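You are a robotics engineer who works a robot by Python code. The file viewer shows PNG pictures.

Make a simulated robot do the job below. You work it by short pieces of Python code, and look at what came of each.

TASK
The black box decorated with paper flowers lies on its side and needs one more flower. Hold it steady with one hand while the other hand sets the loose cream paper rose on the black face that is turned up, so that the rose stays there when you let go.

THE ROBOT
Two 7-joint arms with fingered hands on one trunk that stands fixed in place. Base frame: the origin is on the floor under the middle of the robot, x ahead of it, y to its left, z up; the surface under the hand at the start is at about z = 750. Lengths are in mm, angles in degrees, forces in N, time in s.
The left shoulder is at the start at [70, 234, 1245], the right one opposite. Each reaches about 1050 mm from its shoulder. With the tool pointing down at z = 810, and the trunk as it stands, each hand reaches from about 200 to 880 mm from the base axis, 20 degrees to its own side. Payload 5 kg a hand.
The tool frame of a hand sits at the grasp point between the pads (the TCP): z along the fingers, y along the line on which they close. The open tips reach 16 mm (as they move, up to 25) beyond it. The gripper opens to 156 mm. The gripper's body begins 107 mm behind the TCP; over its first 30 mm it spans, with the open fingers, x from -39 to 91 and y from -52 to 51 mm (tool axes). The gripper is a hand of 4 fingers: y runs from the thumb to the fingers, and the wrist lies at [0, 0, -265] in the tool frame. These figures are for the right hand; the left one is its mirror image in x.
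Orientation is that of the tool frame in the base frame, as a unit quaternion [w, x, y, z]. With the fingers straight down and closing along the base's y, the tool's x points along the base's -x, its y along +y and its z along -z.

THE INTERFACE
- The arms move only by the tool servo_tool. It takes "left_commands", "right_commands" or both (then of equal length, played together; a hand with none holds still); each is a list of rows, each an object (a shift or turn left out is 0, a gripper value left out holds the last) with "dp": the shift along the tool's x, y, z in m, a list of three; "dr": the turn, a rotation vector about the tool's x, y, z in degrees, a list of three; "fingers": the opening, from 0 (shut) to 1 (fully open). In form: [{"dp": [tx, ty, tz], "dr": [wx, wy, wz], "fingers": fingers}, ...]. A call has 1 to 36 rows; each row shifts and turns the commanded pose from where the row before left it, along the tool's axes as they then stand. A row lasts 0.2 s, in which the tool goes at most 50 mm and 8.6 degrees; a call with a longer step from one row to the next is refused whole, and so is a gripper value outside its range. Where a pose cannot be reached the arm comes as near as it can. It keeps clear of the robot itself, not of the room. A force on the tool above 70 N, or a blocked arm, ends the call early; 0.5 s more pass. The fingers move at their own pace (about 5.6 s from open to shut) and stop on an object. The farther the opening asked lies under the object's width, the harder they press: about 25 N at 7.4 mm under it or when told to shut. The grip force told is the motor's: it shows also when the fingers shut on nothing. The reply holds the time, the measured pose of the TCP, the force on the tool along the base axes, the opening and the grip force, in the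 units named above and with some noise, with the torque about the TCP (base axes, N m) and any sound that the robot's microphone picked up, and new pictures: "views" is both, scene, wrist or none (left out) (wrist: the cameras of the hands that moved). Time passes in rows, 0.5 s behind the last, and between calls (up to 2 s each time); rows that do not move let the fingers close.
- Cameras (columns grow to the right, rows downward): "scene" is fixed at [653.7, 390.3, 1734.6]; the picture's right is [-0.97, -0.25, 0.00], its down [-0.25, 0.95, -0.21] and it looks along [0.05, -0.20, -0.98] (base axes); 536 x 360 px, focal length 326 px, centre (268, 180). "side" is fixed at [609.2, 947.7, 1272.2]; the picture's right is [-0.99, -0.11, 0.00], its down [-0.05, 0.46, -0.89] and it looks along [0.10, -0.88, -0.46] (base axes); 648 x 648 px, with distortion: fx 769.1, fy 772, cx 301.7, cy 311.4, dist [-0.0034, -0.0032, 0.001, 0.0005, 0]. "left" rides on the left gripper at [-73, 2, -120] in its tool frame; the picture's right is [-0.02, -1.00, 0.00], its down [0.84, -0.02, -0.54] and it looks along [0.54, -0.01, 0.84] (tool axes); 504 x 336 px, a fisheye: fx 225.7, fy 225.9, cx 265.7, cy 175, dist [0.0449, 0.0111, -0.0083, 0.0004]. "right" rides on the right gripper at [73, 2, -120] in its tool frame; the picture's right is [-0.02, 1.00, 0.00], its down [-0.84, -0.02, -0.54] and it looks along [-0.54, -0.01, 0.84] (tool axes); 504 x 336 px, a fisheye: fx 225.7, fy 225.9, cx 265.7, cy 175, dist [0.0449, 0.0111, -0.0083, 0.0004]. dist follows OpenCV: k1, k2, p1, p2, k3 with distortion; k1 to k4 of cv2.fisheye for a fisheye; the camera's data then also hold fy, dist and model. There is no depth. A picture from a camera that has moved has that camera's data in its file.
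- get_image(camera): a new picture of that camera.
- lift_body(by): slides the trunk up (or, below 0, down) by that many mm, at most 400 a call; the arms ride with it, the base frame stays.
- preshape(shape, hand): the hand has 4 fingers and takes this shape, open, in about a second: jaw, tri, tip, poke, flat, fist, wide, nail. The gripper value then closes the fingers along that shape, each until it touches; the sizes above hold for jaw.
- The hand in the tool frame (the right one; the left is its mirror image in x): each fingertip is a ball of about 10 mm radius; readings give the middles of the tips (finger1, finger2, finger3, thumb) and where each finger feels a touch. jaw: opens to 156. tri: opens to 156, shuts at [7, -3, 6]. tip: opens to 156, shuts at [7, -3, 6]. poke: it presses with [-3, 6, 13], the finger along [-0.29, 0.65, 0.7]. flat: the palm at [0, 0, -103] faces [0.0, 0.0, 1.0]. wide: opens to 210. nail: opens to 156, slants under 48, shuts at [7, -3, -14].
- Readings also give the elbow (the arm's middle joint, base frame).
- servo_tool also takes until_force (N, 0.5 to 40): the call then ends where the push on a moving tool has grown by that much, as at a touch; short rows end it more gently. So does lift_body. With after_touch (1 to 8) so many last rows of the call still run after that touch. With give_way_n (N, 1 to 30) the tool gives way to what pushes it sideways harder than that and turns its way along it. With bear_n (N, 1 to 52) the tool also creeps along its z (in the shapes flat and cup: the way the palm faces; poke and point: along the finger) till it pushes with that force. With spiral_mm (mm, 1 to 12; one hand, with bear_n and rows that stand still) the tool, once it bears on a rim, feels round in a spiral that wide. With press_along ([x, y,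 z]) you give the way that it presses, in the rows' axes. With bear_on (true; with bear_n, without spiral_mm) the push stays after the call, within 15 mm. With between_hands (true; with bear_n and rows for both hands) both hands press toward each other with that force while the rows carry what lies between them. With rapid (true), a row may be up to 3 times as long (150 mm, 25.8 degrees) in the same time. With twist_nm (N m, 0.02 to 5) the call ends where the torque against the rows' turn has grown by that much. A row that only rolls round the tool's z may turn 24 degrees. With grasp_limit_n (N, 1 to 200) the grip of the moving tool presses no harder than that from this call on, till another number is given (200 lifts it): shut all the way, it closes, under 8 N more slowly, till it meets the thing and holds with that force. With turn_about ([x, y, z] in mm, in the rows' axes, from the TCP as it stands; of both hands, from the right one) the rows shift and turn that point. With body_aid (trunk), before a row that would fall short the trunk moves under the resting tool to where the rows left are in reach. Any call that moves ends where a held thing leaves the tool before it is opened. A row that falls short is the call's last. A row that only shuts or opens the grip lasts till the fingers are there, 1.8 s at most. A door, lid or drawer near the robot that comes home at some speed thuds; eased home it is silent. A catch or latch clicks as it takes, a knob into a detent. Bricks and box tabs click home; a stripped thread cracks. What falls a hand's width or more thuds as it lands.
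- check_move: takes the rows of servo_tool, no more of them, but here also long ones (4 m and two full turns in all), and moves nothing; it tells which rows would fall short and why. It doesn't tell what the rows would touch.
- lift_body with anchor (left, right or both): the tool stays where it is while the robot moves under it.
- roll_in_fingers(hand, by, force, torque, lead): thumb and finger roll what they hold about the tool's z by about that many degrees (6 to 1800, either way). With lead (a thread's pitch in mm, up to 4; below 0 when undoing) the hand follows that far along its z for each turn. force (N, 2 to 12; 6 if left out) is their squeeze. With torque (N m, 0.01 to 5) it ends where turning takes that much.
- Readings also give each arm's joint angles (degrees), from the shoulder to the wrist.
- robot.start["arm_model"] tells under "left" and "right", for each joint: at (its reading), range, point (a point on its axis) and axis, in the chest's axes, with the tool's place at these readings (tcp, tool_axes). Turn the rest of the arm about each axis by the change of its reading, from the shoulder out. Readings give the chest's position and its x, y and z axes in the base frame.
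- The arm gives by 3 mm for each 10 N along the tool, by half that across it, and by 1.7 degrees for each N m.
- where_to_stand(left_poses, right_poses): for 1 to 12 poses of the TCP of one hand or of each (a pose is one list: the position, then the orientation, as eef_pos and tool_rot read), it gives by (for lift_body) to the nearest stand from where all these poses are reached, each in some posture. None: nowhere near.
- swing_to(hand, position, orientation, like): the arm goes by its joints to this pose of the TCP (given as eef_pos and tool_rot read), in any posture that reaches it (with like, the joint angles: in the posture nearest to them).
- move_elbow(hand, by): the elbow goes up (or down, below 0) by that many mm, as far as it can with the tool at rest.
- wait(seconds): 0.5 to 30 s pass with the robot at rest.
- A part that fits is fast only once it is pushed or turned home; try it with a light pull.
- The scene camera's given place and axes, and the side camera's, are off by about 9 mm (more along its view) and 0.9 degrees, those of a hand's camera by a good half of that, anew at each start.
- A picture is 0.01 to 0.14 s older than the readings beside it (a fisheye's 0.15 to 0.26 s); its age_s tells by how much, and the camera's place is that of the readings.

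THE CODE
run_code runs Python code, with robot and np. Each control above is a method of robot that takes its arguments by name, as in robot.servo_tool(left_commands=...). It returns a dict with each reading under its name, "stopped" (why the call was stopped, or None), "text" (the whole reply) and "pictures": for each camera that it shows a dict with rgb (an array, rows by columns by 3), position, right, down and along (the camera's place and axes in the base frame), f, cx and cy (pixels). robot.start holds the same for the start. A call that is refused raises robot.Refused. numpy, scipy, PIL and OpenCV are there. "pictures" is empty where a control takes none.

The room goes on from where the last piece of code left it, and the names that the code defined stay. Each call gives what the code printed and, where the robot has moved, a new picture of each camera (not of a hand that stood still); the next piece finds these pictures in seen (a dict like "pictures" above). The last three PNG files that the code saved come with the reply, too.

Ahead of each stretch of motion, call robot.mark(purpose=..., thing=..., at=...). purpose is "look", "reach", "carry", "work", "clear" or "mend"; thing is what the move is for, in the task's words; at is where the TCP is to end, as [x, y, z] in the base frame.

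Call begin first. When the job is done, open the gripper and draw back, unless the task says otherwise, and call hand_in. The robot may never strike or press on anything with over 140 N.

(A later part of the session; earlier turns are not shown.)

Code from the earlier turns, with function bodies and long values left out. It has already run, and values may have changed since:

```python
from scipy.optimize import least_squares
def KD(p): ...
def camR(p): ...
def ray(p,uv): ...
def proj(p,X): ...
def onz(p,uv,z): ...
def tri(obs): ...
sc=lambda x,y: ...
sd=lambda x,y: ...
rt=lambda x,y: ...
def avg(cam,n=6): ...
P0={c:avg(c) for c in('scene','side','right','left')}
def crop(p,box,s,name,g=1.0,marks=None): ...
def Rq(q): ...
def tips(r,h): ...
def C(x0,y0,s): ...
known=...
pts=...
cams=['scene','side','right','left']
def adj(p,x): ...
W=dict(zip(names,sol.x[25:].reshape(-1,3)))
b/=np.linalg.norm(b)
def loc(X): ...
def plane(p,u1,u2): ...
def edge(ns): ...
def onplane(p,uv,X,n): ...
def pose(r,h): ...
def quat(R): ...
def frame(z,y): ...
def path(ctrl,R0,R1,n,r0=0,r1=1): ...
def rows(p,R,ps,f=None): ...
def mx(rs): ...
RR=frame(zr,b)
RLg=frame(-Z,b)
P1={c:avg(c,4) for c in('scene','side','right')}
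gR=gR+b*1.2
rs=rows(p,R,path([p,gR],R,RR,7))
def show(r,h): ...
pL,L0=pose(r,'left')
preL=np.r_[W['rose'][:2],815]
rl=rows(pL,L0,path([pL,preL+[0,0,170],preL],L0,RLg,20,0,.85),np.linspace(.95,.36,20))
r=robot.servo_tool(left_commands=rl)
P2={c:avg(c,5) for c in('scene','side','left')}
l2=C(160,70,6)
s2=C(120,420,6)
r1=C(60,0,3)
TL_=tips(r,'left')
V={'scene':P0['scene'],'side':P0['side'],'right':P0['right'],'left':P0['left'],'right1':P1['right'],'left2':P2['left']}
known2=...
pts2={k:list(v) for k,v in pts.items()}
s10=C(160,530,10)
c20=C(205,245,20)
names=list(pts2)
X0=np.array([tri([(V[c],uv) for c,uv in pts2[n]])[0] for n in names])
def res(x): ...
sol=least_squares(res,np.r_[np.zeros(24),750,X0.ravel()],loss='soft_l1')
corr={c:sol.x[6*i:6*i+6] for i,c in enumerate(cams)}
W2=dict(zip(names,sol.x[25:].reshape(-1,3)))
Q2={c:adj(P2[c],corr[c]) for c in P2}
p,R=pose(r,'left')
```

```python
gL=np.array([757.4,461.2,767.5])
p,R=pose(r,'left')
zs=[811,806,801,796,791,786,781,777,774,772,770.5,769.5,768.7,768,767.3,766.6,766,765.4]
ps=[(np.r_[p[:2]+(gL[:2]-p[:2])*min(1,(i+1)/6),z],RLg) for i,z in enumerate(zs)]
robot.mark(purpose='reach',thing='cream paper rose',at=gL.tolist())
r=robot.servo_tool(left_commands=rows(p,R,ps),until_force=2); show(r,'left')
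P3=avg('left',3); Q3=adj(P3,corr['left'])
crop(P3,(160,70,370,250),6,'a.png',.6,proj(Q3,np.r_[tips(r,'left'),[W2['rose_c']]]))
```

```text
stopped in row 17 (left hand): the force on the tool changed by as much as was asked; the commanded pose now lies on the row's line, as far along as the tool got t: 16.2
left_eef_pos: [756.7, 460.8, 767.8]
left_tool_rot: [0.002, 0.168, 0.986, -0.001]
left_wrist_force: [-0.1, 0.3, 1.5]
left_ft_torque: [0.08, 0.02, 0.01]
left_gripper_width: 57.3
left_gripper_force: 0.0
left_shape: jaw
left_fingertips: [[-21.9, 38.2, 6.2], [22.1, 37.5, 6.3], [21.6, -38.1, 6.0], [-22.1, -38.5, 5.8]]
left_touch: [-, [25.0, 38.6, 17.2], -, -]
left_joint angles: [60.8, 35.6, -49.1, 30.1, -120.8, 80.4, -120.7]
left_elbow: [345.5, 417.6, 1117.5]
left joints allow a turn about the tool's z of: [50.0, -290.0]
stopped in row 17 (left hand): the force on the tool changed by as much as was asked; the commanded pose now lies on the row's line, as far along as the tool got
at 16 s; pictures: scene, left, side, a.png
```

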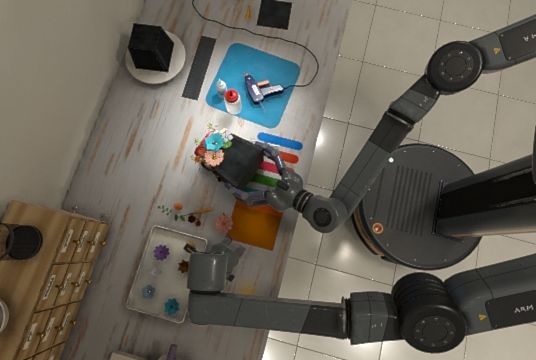

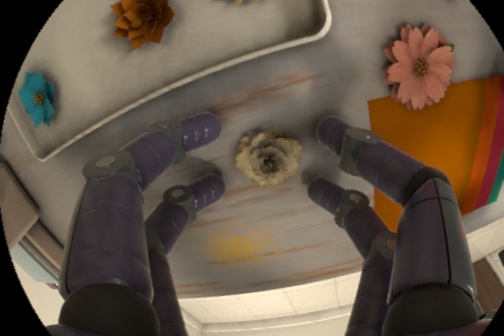

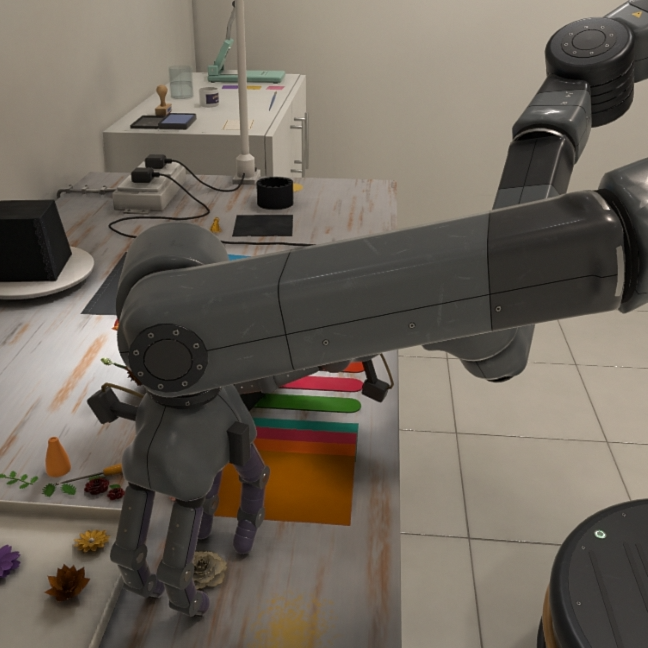

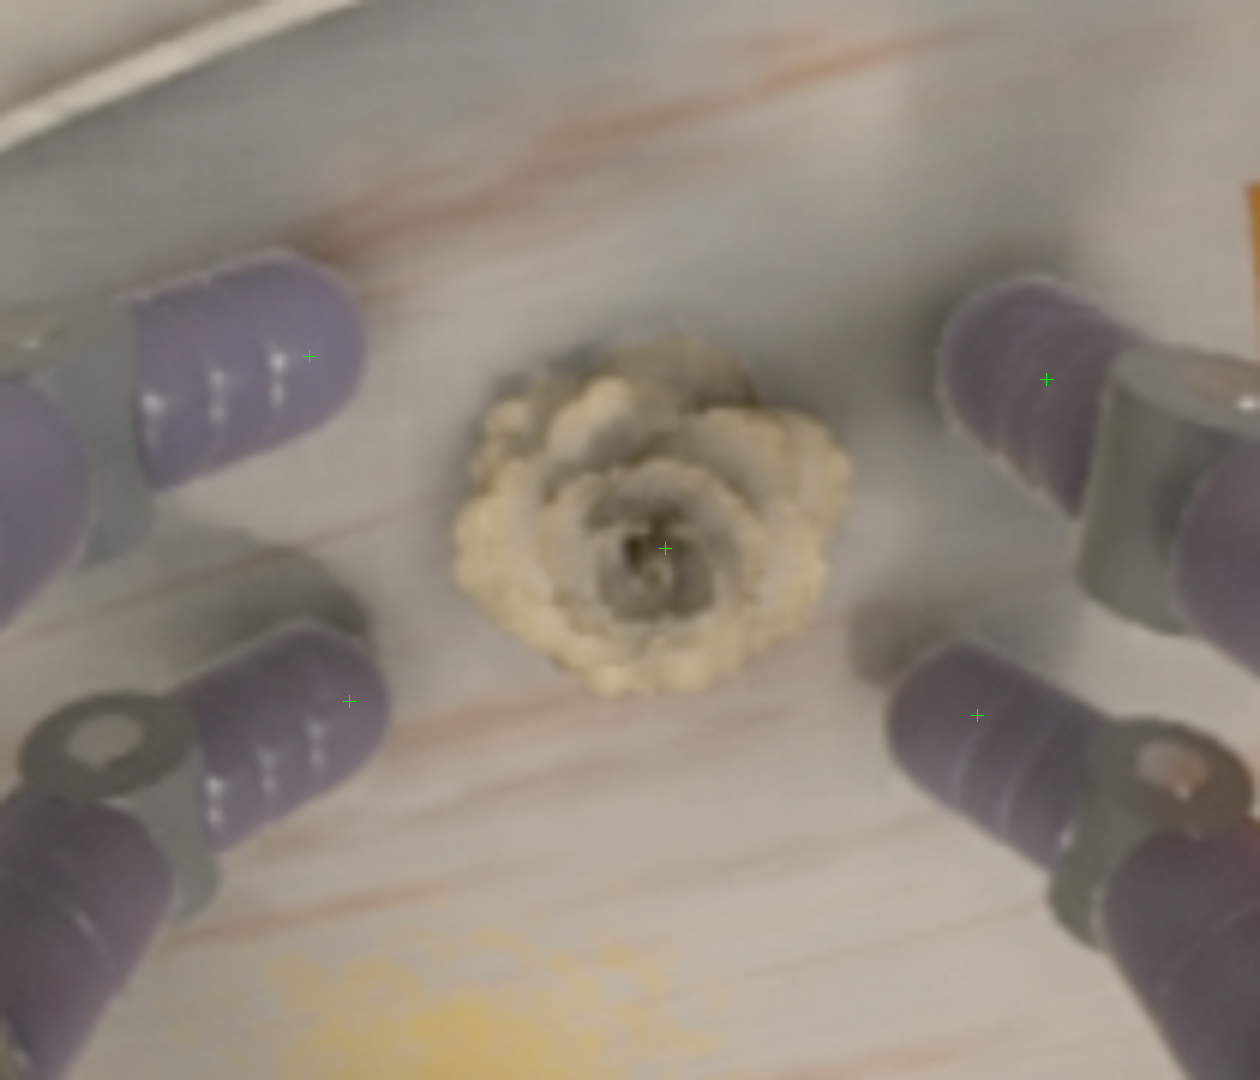

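```python
robot.mark(purpose='reach',thing='cream paper rose',at=[757,461,768.6])
r=robot.servo_tool(left_commands=[{'dp':[0,0,-.001],'fingers':0},{'fingers':0},{},{}],grasp_limit_n=5); show(r,'both')
P4=avg('left',3); Q4=adj(P4,corr['left'])
crop(P4,(160,70,370,250),6,'a.png',.6)
crop(avg('side',3),(130,500,280,640),7,'b.png',.6)
```

```text
None t: 17.5
left_eef_pos: [757.9, 460.1, 768.6]
left_tool_rot: [0.002, 0.168, 0.986, -0.002]
left_wrist_force: [-0.3, -0.2, 0.7]
left_mean force: [-0.1, -0.17, 0.07]
left_ft_torque: [0.0, 0.02, 0.02]
left_gripper_width: 24.3
left_gripper_force: 0.0
left_shape: jaw
left_fingertips: [[-22.3, 22.8, 6.2], [22.4, 21.4, 6.2], [22.1, -24.2, 6.2], [-22.5, -19.8, 5.9]]
left_joint angles: [60.9, 35.7, -49.1, 30.2, -120.7, 80.5, -120.7]
left_elbow: [343.0, 417.0, 1119.6]
right_eef_pos: [757.0, 187.0, 839.9]
right_tool_rot: [0.566, 0.135, 0.808, -0.095]
right_wrist_force: [-0.4, -0.1, 0.8]
right_mean force: [-0.37, 0.3, -0.16]
right_ft_torque: [0.01, 0.01, -0.01]
right_gripper_width: 125.3
right_gripper_force: 8.4
right_shape: jaw
right_fingertips: [[21.7, 71.2, 6.3], [-22.2, 68.8, 6.5], [-22.4, -72.3, 5.7], [22.2, -75.3, 6.8]]
right_touch: [[21.5, 63.1, 6.5], [-22.2, 61.9, 6.3], [-21.9, -65.0, 5.8], [21.9, -68.3, -3.0]]
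right_joint angles: [63.7, -18.5, -117.5, 46.3, 11.4, -81.6, 28.9]
right_elbow: [353.3, -94.3, 1088.7]
left joints allow a turn about the tool's z of: [50.0, -290.0]
at 18 s; pictures: scene, left, side, a.png, b.png
```

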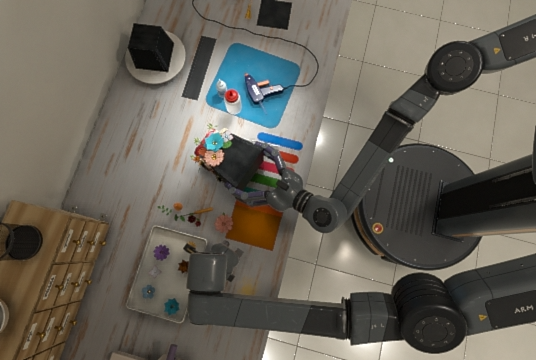

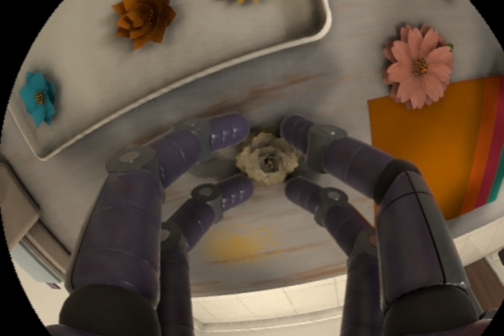

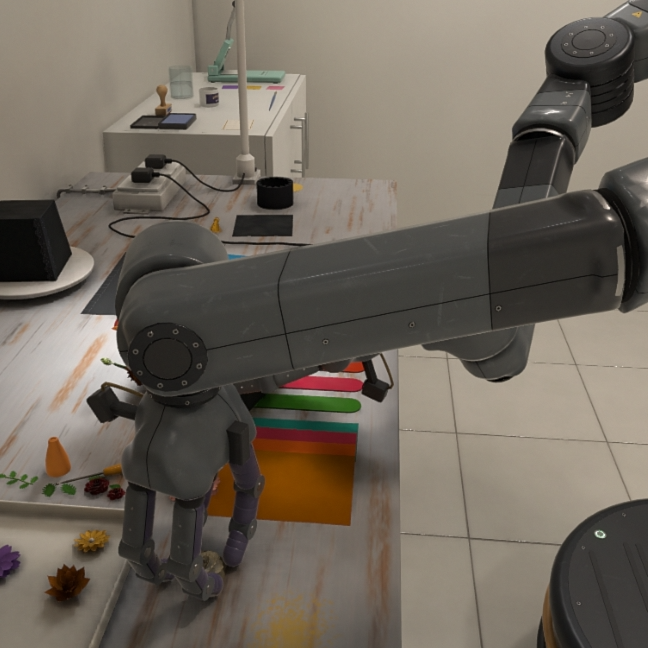

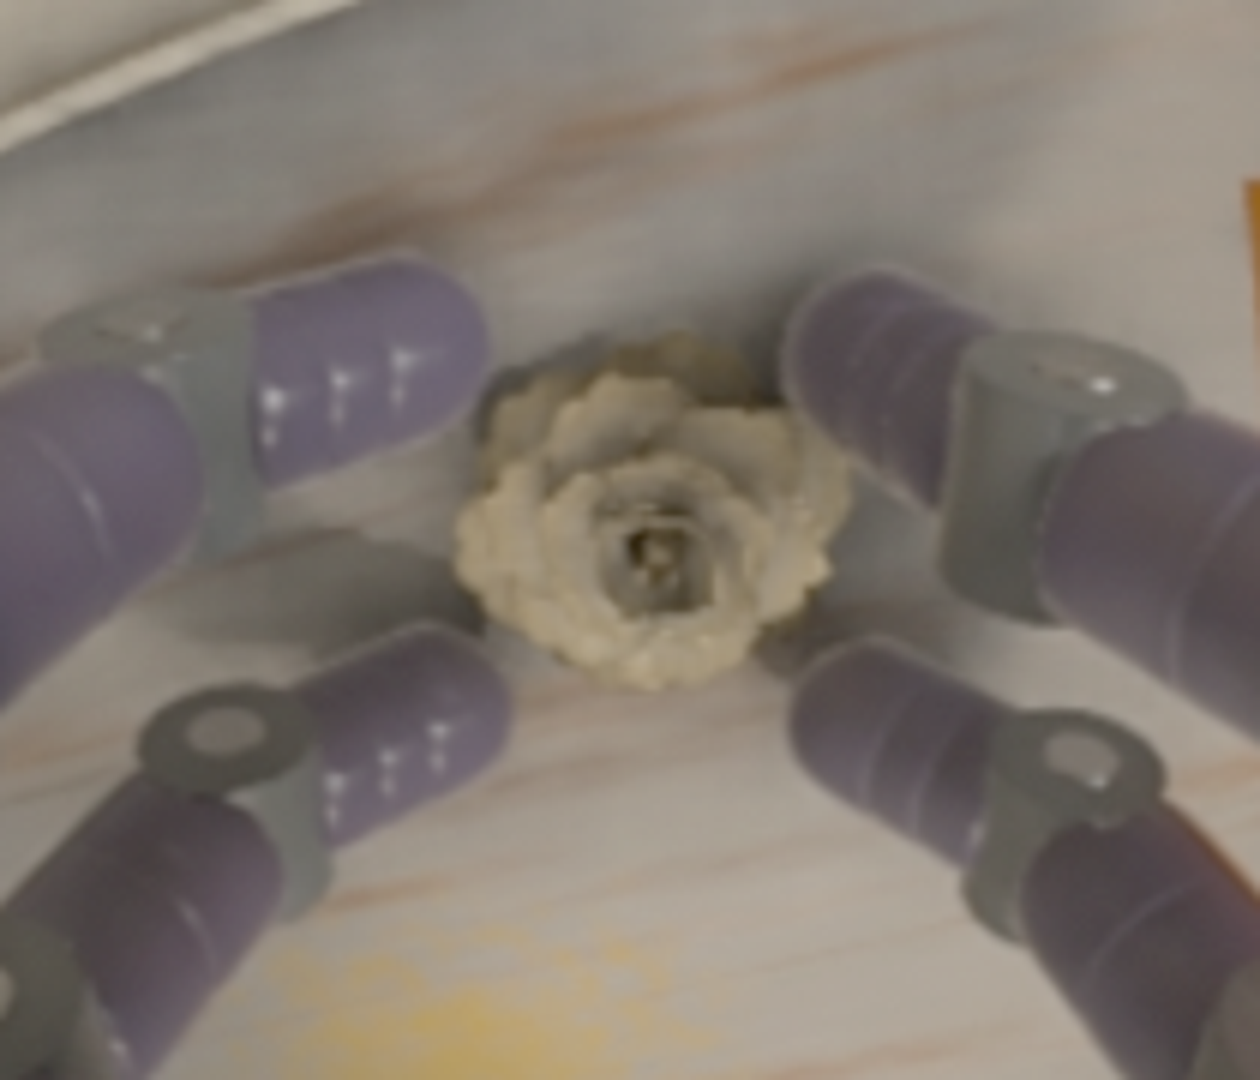

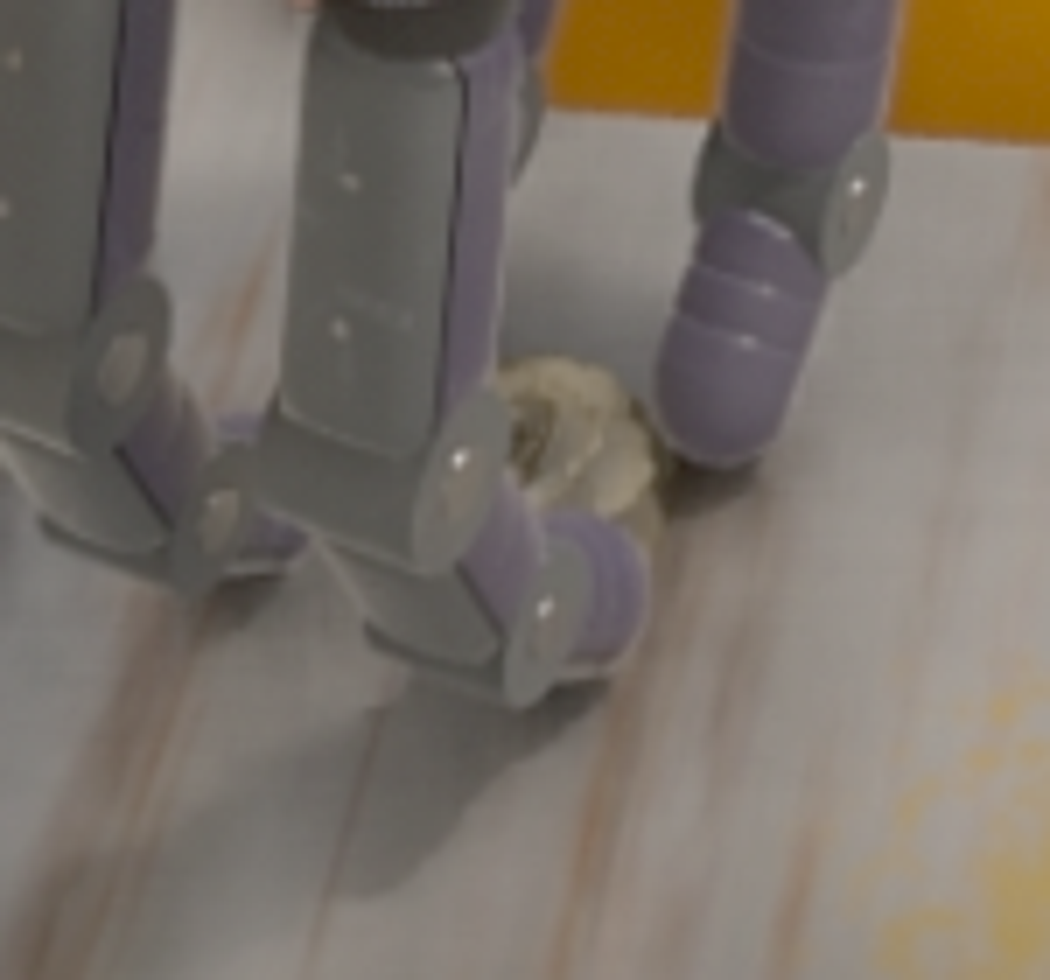

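```python
r=robot.wait(seconds=.5); show(r,'left')
P4=avg('left',3); Q4=adj(P4,corr['left'])
crop(P4,(160,70,370,250),6,'a.png',.6)
crop(avg('side',3),(130,500,280,640),7,'b.png',.6)
```

```text
None t: 18.5
left_eef_pos: [757.7, 460.9, 769.2]
left_tool_rot: [0.002, 0.168, 0.986, -0.001]
left_wrist_force: [0.0, 1.1, 2.1]
left_mean force: [-0.53, 0.6, 1.43]
left_ft_torque: [-0.02, 0.01, -0.03]
left_gripper_width: 3.7
left_gripper_force: 0.0
left_shape: jaw
left_fingertips: [[-21.6, 11.8, 5.8], [22.4, 8.9, 6.7], [22.3, -15.6, 7.3], [-22.4, -12.0, 5.4]]
left_touch: [-, [17.0, 7.2, 15.5], [15.6, -12.8, 12.6], [-17.2, -12.4, 13.7]]
left_joint angles: [60.9, 35.7, -49.1, 30.3, -120.8, 80.6, -120.7]
left_elbow: [343.7, 419.0, 1120.0]
at 18 s; pictures: scene, left, side, a.png, b.png
```

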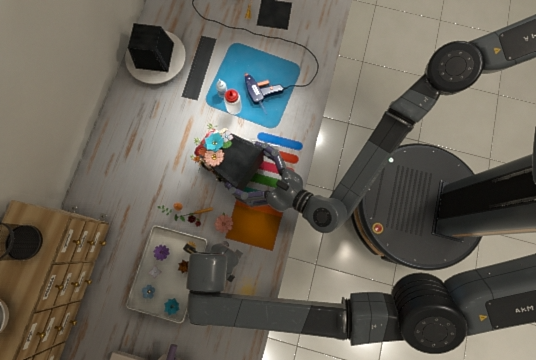

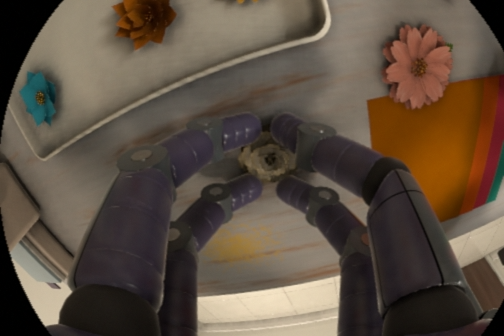

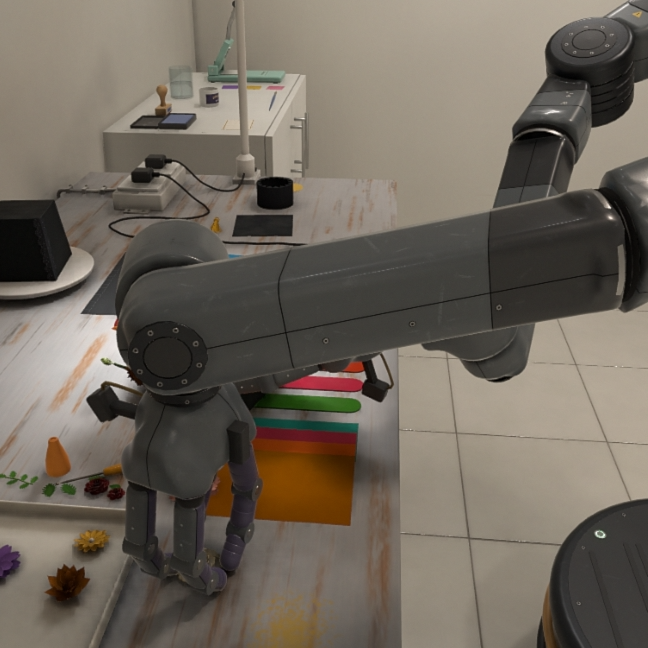

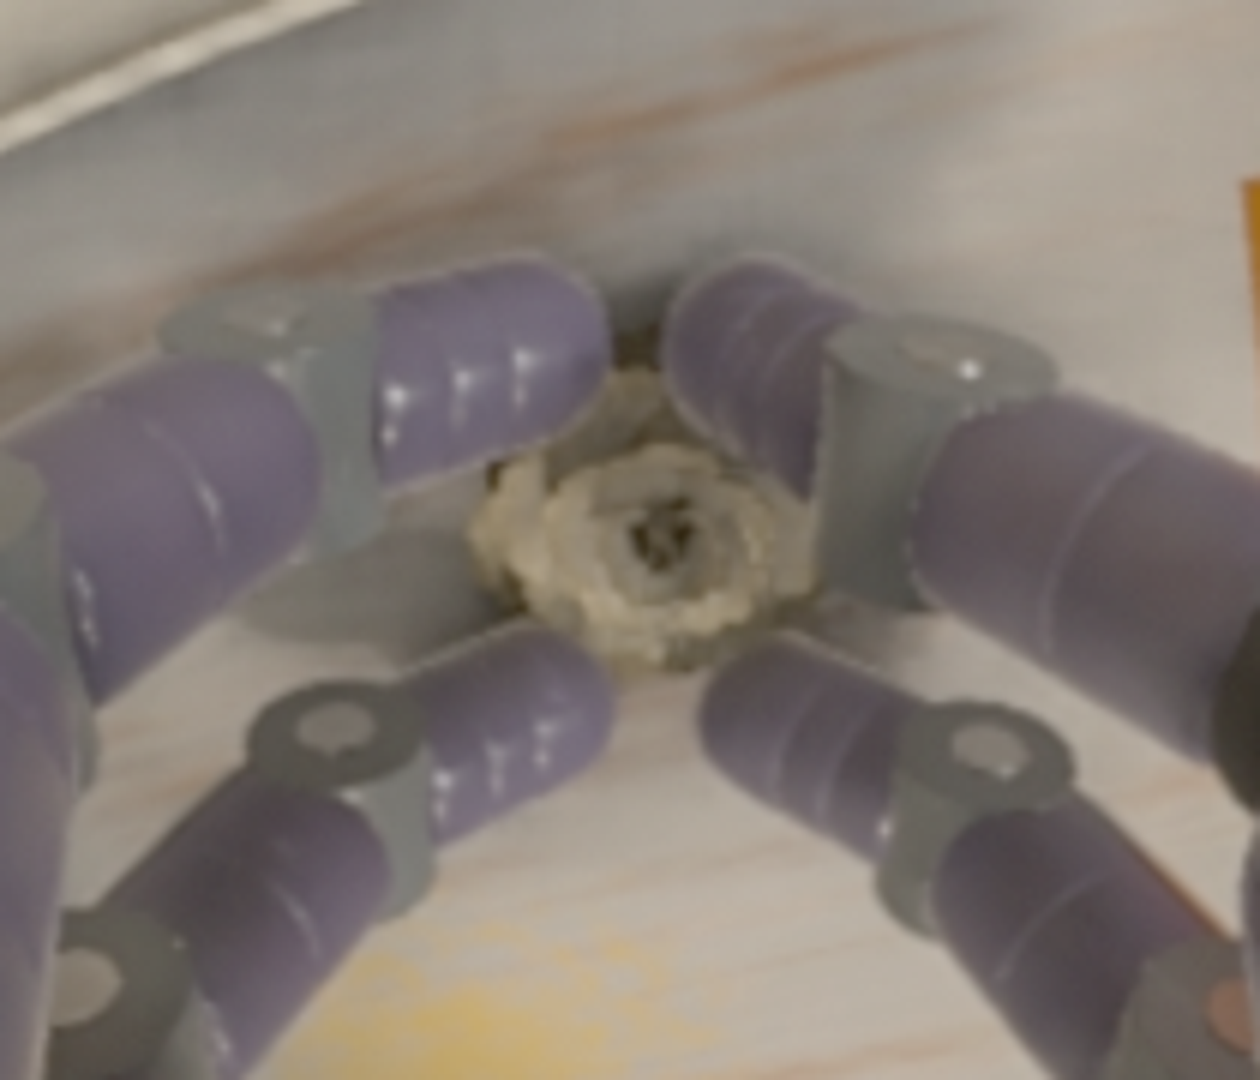

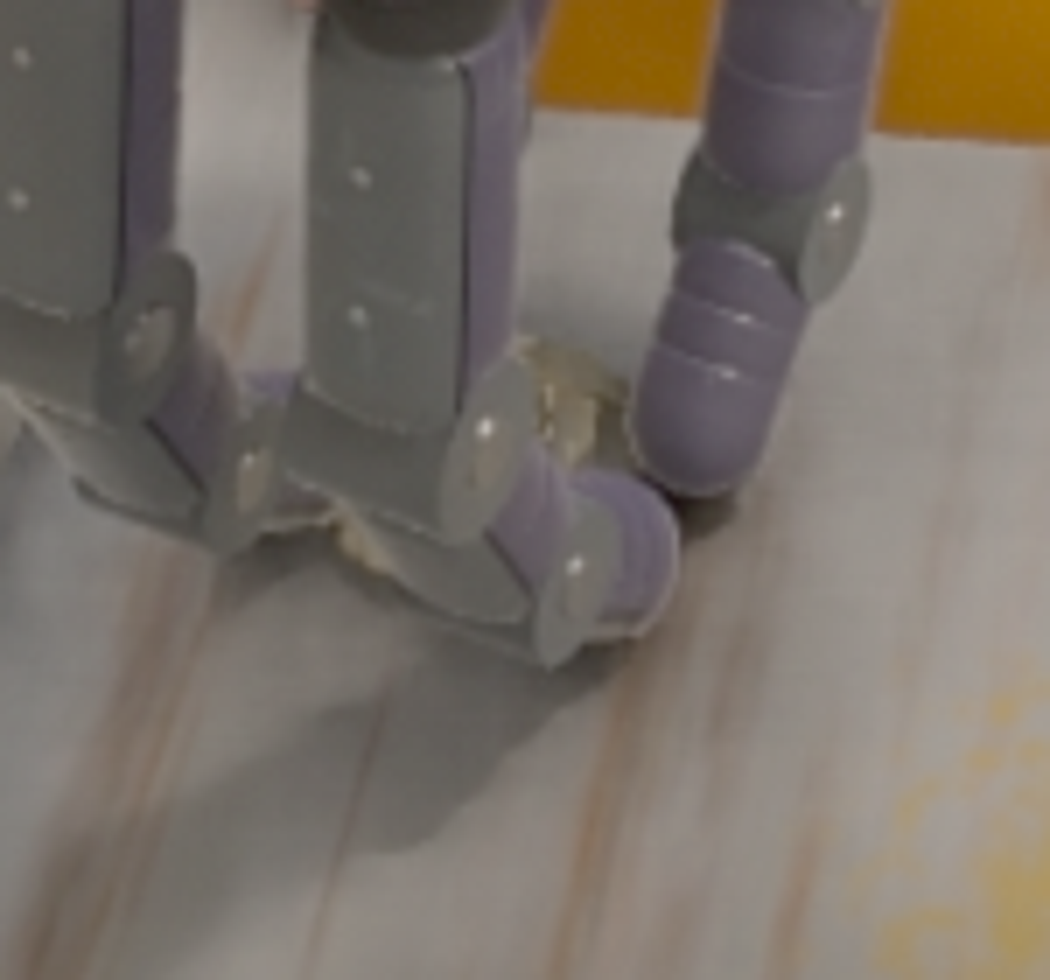

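```python
r=robot.wait(seconds=.5); show(r,'left')
P4=avg('left',6); Q4=adj(P4,corr['left'])
crop(P4,(220,110,320,210),10,'a.png',.6)
crop(P3,(220,110,320,210),10,'b.png',.6)
crop(P0['side'],(170,535,240,605),14,'c.png',.6)
```

```text
None t: 19.0
left_eef_pos: [758.5, 460.0, 769.8]
left_tool_rot: [0.001, 0.168, 0.986, -0.001]
left_wrist_force: [-0.5, 1.0, 2.1]
left_mean force: [-0.79, 0.76, 3.02]
left_ft_torque: [-0.02, 0.02, 0.0]
left_gripper_width: 2.2
left_gripper_force: 4.6
left_shape: jaw
left_fingertips: [[-22.3, 10.4, 6.0], [22.4, 8.9, 6.7], [21.3, -12.7, 7.1], [-22.4, -12.0, 5.4]]
left_touch: [[-17.8, 9.5, 14.3], [16.8, 8.1, 15.4], [16.5, -12.5, 13.6], [-17.3, -12.6, 14.3]]
left_joint angles: [60.9, 35.6, -49.1, 30.2, -120.8, 80.6, -120.7]
left_elbow: [343.4, 418.6, 1119.7]
at 19 s; pictures: scene, side, a.png, b.png, c.png
```

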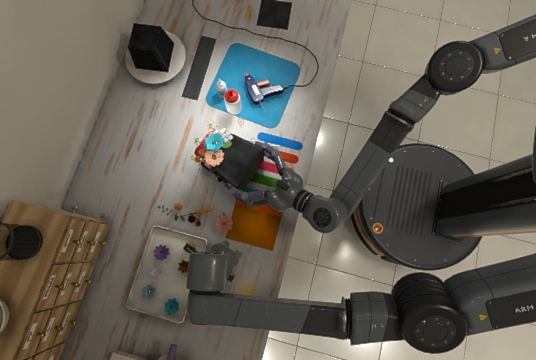

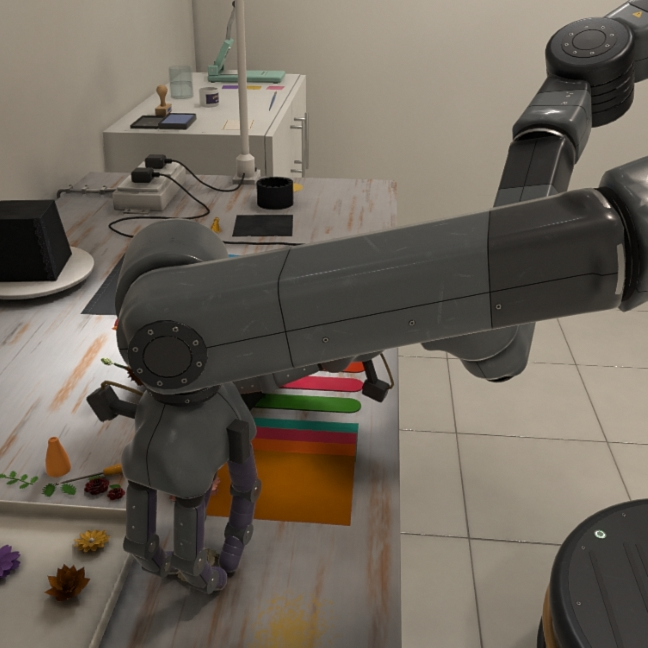

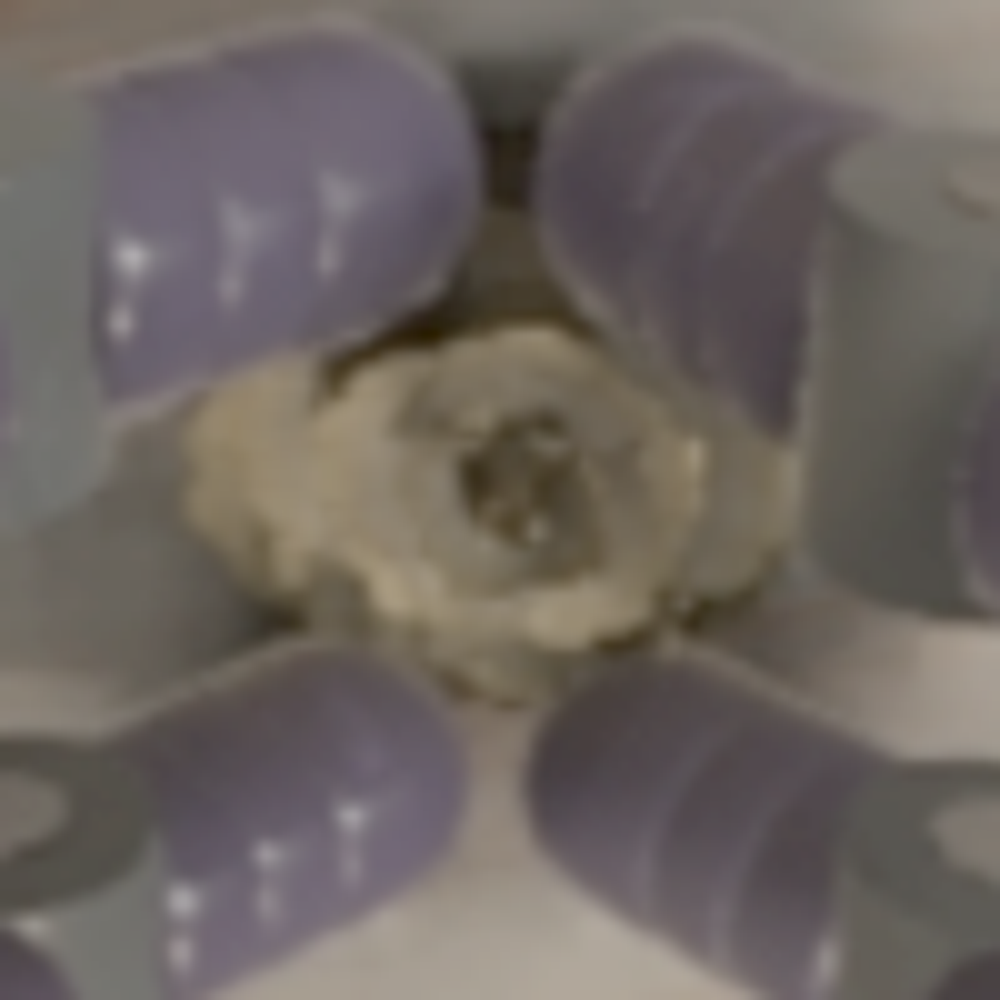

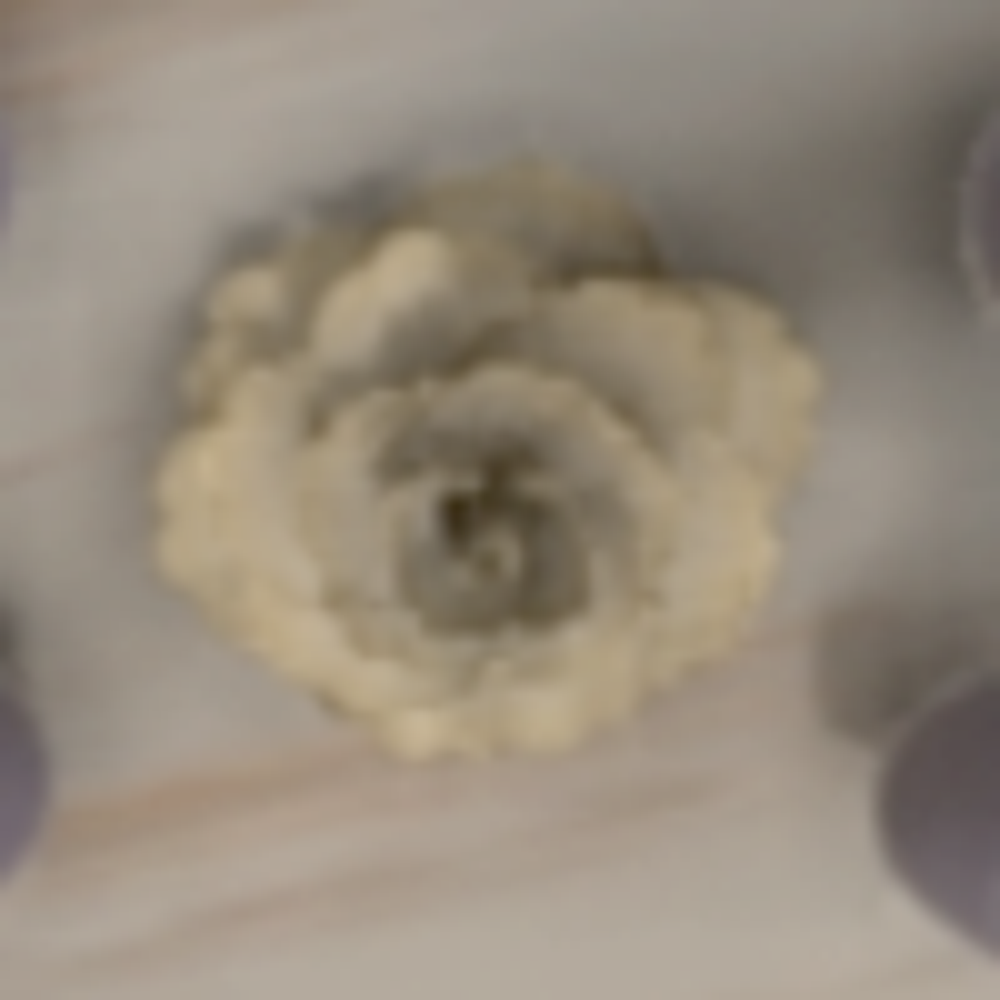

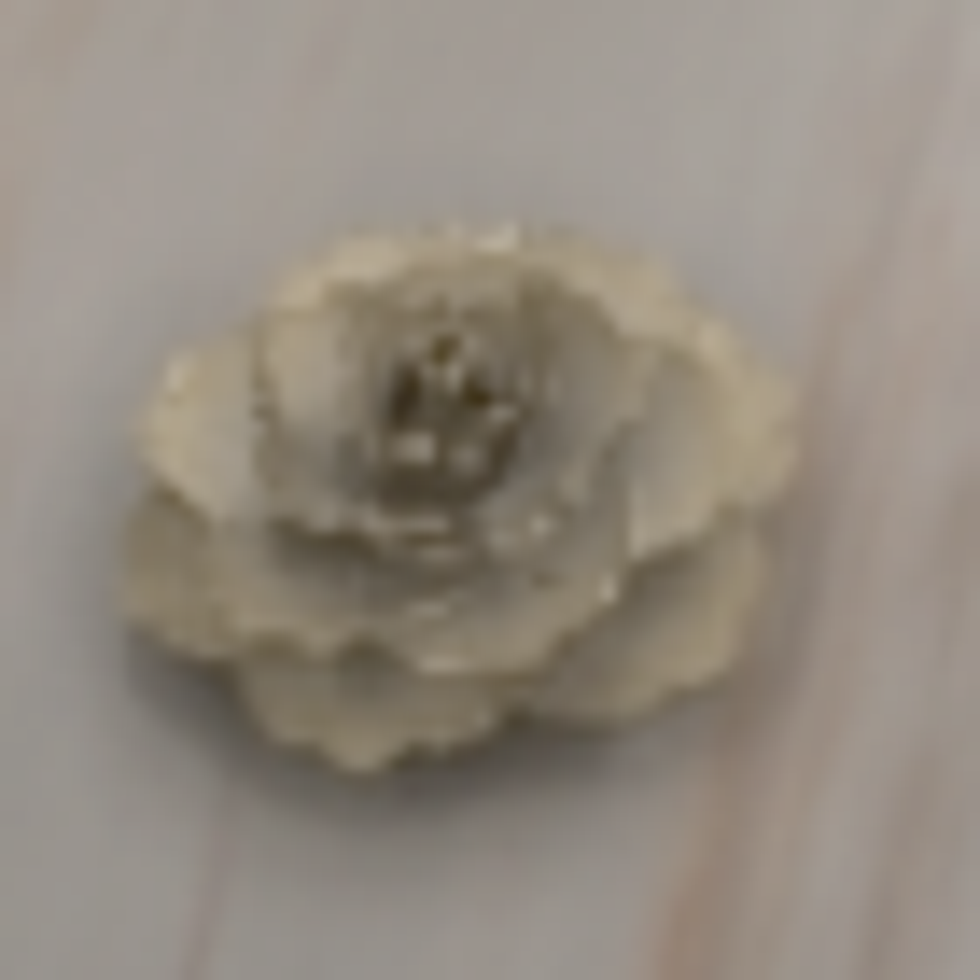

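```python
p,R=pose(r,'left'); rose_xy=p[:2].copy()
up=np.r_[p[:2],806]
robot.mark(purpose='mend',thing='cream paper rose',at=up.tolist())
r=robot.servo_tool(left_commands=[{'fingers':.2}]+rows(p,R,path([p,up],R,RLg,4),.35)); show(r,'left')
if r['stopped'] is None:
    r=robot.preshape(shape='nail',hand='left'); show(r,'left')
```

```text
None t: 21.2
left_eef_pos: [757.9, 461.1, 804.8]
left_tool_rot: [-0.001, 0.167, 0.986, -0.003]
left_wrist_force: [-1.0, 0.4, 0.3]
left_ft_torque: [0.02, 0.04, 0.0]
left_gripper_width: 55.8
left_gripper_force: 0.1
left_shape: jaw
left_fingertips: [[-22.1, 37.0, 6.3], [22.2, 37.6, 5.8], [21.3, -37.3, 6.2], [-21.6, -36.2, 5.8]]
left_joint angles: [62.3, 37.9, -49.4, 34.4, -120.1, 84.5, -119.0]
left_elbow: [340.7, 431.1, 1126.9]
left joints allow a turn about the tool's z of: [50.0, -290.0]
None t: 22.1
left_eef_pos: [758.0, 460.8, 804.7]
left_tool_rot: [-0.001, 0.167, 0.986, -0.003]
left_wrist_force: [0.6, 1.2, -0.1]
left_ft_torque: [0.02, -0.03, 0.0]
left_gripper_width: 146.3
left_gripper_force: 0.1
left_shape: nail
left_fingertips: [[-22.6, 86.8, 6.3], [22.3, 86.0, 7.1], [21.8, -86.2, 6.2], [-22.6, -87.1, 6.5]]
left_joint angles: [62.3, 37.9, -49.4, 34.3, -120.1, 84.5, -119.0]
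left_elbow: [340.7, 431.1, 1126.9]
at 22 s; pictures: scene, left, side
```

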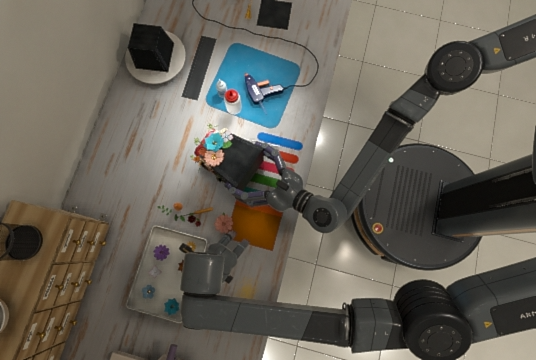

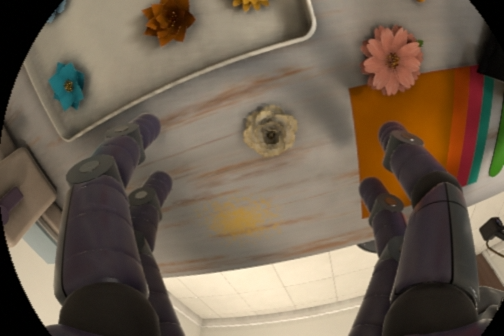

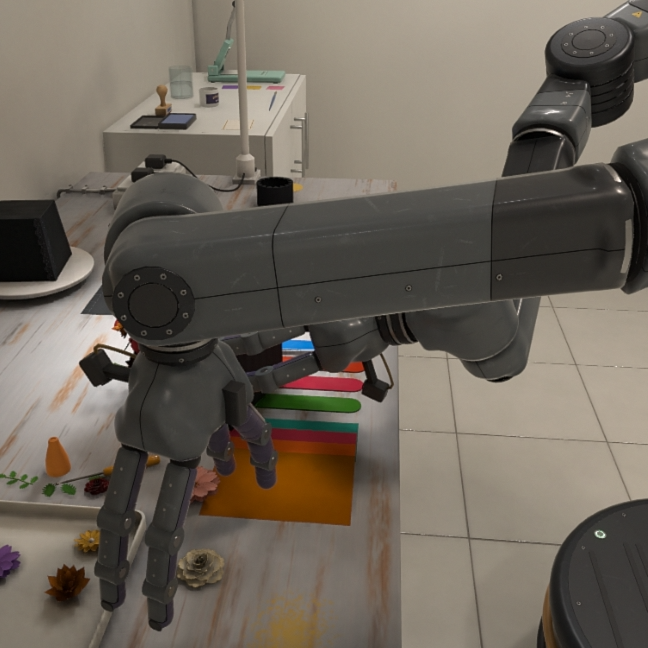

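```python
p,R=pose(r,'left')
robot.mark(purpose='reach',thing='cream paper rose',at=[758,461,790])
r=robot.servo_tool(left_commands=rows(p,R,path([p,[p[0],p[1],790]],R,RLg,16),48/156)+[{'fingers':48/156}]); show(r,'left')
P5=avg('left',4); Q5=adj(P5,corr['left'])
crop(P5,(110,50,430,300),4,'a.png',.6,proj(Q5,tips(r,'left')))
```

```text
None t: 27.8
left_eef_pos: [756.1, 460.5, 790.0]
left_tool_rot: [-0.001, 0.164, 0.986, 0.0]
left_wrist_force: [0.5, -0.2, -0.9]
left_ft_torque: [-0.03, 0.0, 0.01]
left_gripper_width: 48.0
left_gripper_force: 0.0
left_shape: nail
left_fingertips: [[-21.6, 32.5, -13.7], [21.7, 32.8, -13.5], [22.4, -33.5, -14.1], [-21.7, -34.0, -14.9]]
left_joint angles: [61.5, 37.4, -49.7, 33.5, -120.2, 82.9, -118.9]
left_elbow: [339.0, 429.9, 1121.5]
left joints allow a turn about the tool's z of: [50.0, -290.0]
at 28 s; pictures: scene, left, side, a.png
```

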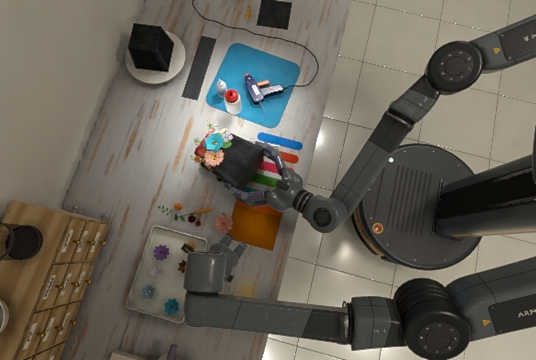

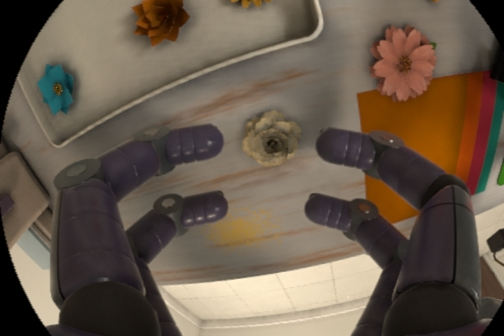

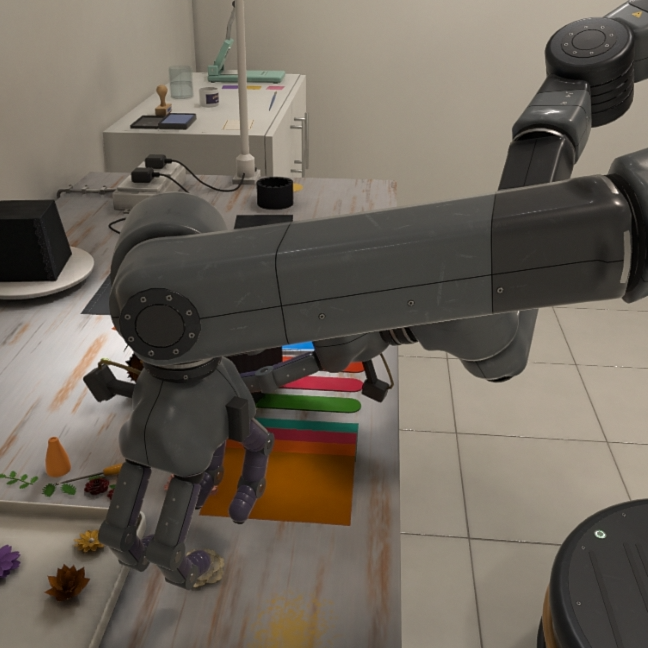

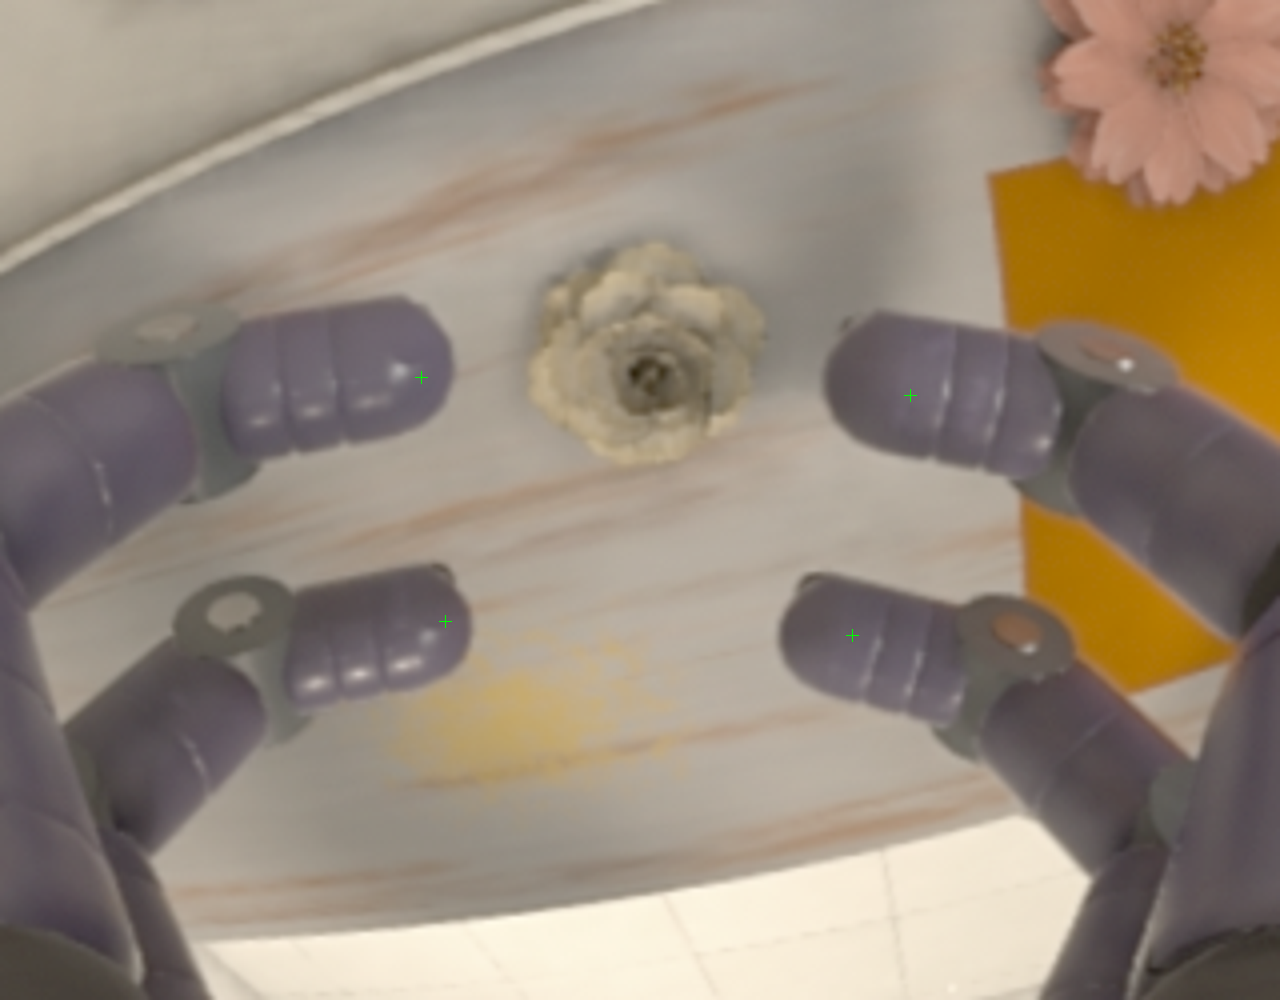

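```python
l5=C(110,50,4); l0=C(30,100,5)
camT=dict(P5); camT.update(position=np.array([-73,2,-120.]),right=np.array([-.0239,-.9997,0]),down=np.array([.8385,-.02,-.5445]),along=np.array([.5444,-.013,.8387]))
ob=[(l2(285,345),[-22,38,6]),(l2(322,702),[22,38,6]),(l2(955,718),[22,-38.3,6]),(l2(1025,367),[-22,-38.3,6]),
(l5(385,367),[-22,33,-14]),(l5(412,628),[22,33,-14]),(l5(840,636),[22,-33.7,-14]),(l5(893,383),[-22,-33.7,-14.5]),(l0(520,145),[-22,88,6]),(l0(590,425),[22,88,6])]
def f(x):
    q=adj(camT,x); return np.r_[np.concatenate([(proj(q,X)[0]-uv)/1. for uv,X in ob]),x[:3]/3.5,x[3:]/.33]
s=least_squares(f,np.zeros(6)); print(s.x,s.fun); CT=adj(camT,s.x)
p,R=pose(r,'left')
ro=onz(CT,l5(647,353),p[2]-755); rc=onz(CT,l5(648,376),p[2]-763); print(ro,rc,p+R.apply(ro),p+R.apply(rc))
print(R.inv().apply(P5['position']-p))
```

```text
[-1.   2.   1.  -0.  -0.2  0.3] [-1.6  0.5 -1.2  0.2  1.5  0.1  0.6  0.4 -0.  -0.   1.2 -0.9 -0.4 -0.6
 -0.4 -0.1 -0.   0.6  0.6 -0.2 -0.3  0.6  0.3 -0.1 -0.5  0.9]
[-3.3 -3.1 35. ] [-2.3 -3.2 27. ] [758.1 456.5 755. ] [757.2 456.8 763. ]
[ -74.3    2.2 -119.7]
at 28 s; pictures: none, as the robot has not moved
```

```python
p,R=pose(r,'left'); g=p+R.apply([19.2,-2.7,0])
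zs=[787,783,779,774,769,764,760,756,753.5,751.8,750.5,749.5,748.7,748,747.3,746.6,746,745.4,744.8]
ps=[(np.r_[p[:2]+(g[:2]-p[:2])*min(1,(i+1)/5),z],RLg) for i,z in enumerate(zs)]
robot.mark(purpose='reach',thing='cream paper rose',at=[g[0],g[1],748])
r=robot.servo_tool(left_commands=rows(p,R,ps),until_force=2); show(r,'left')
P6=avg('left',3)
crop(P6,(160,70,370,250),6,'a.png',.6)
crop(avg('side',3),(130,500,280,640),7,'b.png',.6)
```

```text
stopped in row 19 (left hand): the force on the tool changed by as much as was asked; the commanded pose now lies on the row's line, as far along as the tool got t: 32.5
left_eef_pos: [738.2, 464.8, 746.9]
left_tool_rot: [-0.002, 0.164, 0.986, 0.0]
left_wrist_force: [0.3, 0.5, 0.9]
left_ft_torque: [0.01, -0.01, -0.04]
left_gripper_width: 47.7
left_gripper_force: 0.1
left_shape: nail
left_fingertips: [[-21.5, 34.2, -14.6], [21.7, 32.8, -13.5], [21.7, -34.1, -14.2], [-21.7, -34.0, -14.9]]
left_touch: [[-23.0, 27.5, -4.0], -, [20.7, -28.2, -4.4], -]
left_joint angles: [57.2, 38.4, -50.0, 34.7, -118.9, 79.3, -118.8]
left_elbow: [324.0, 430.9, 1106.7]
left joints allow a turn about the tool's z of: [50.0, -290.0]
stopped in row 19 (left hand): the force on the tool changed by as much as was asked; the commanded pose now lies on the row's line, as far along as the tool got
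at 32 s; pictures: scene, left, side, a.png, b.png
```

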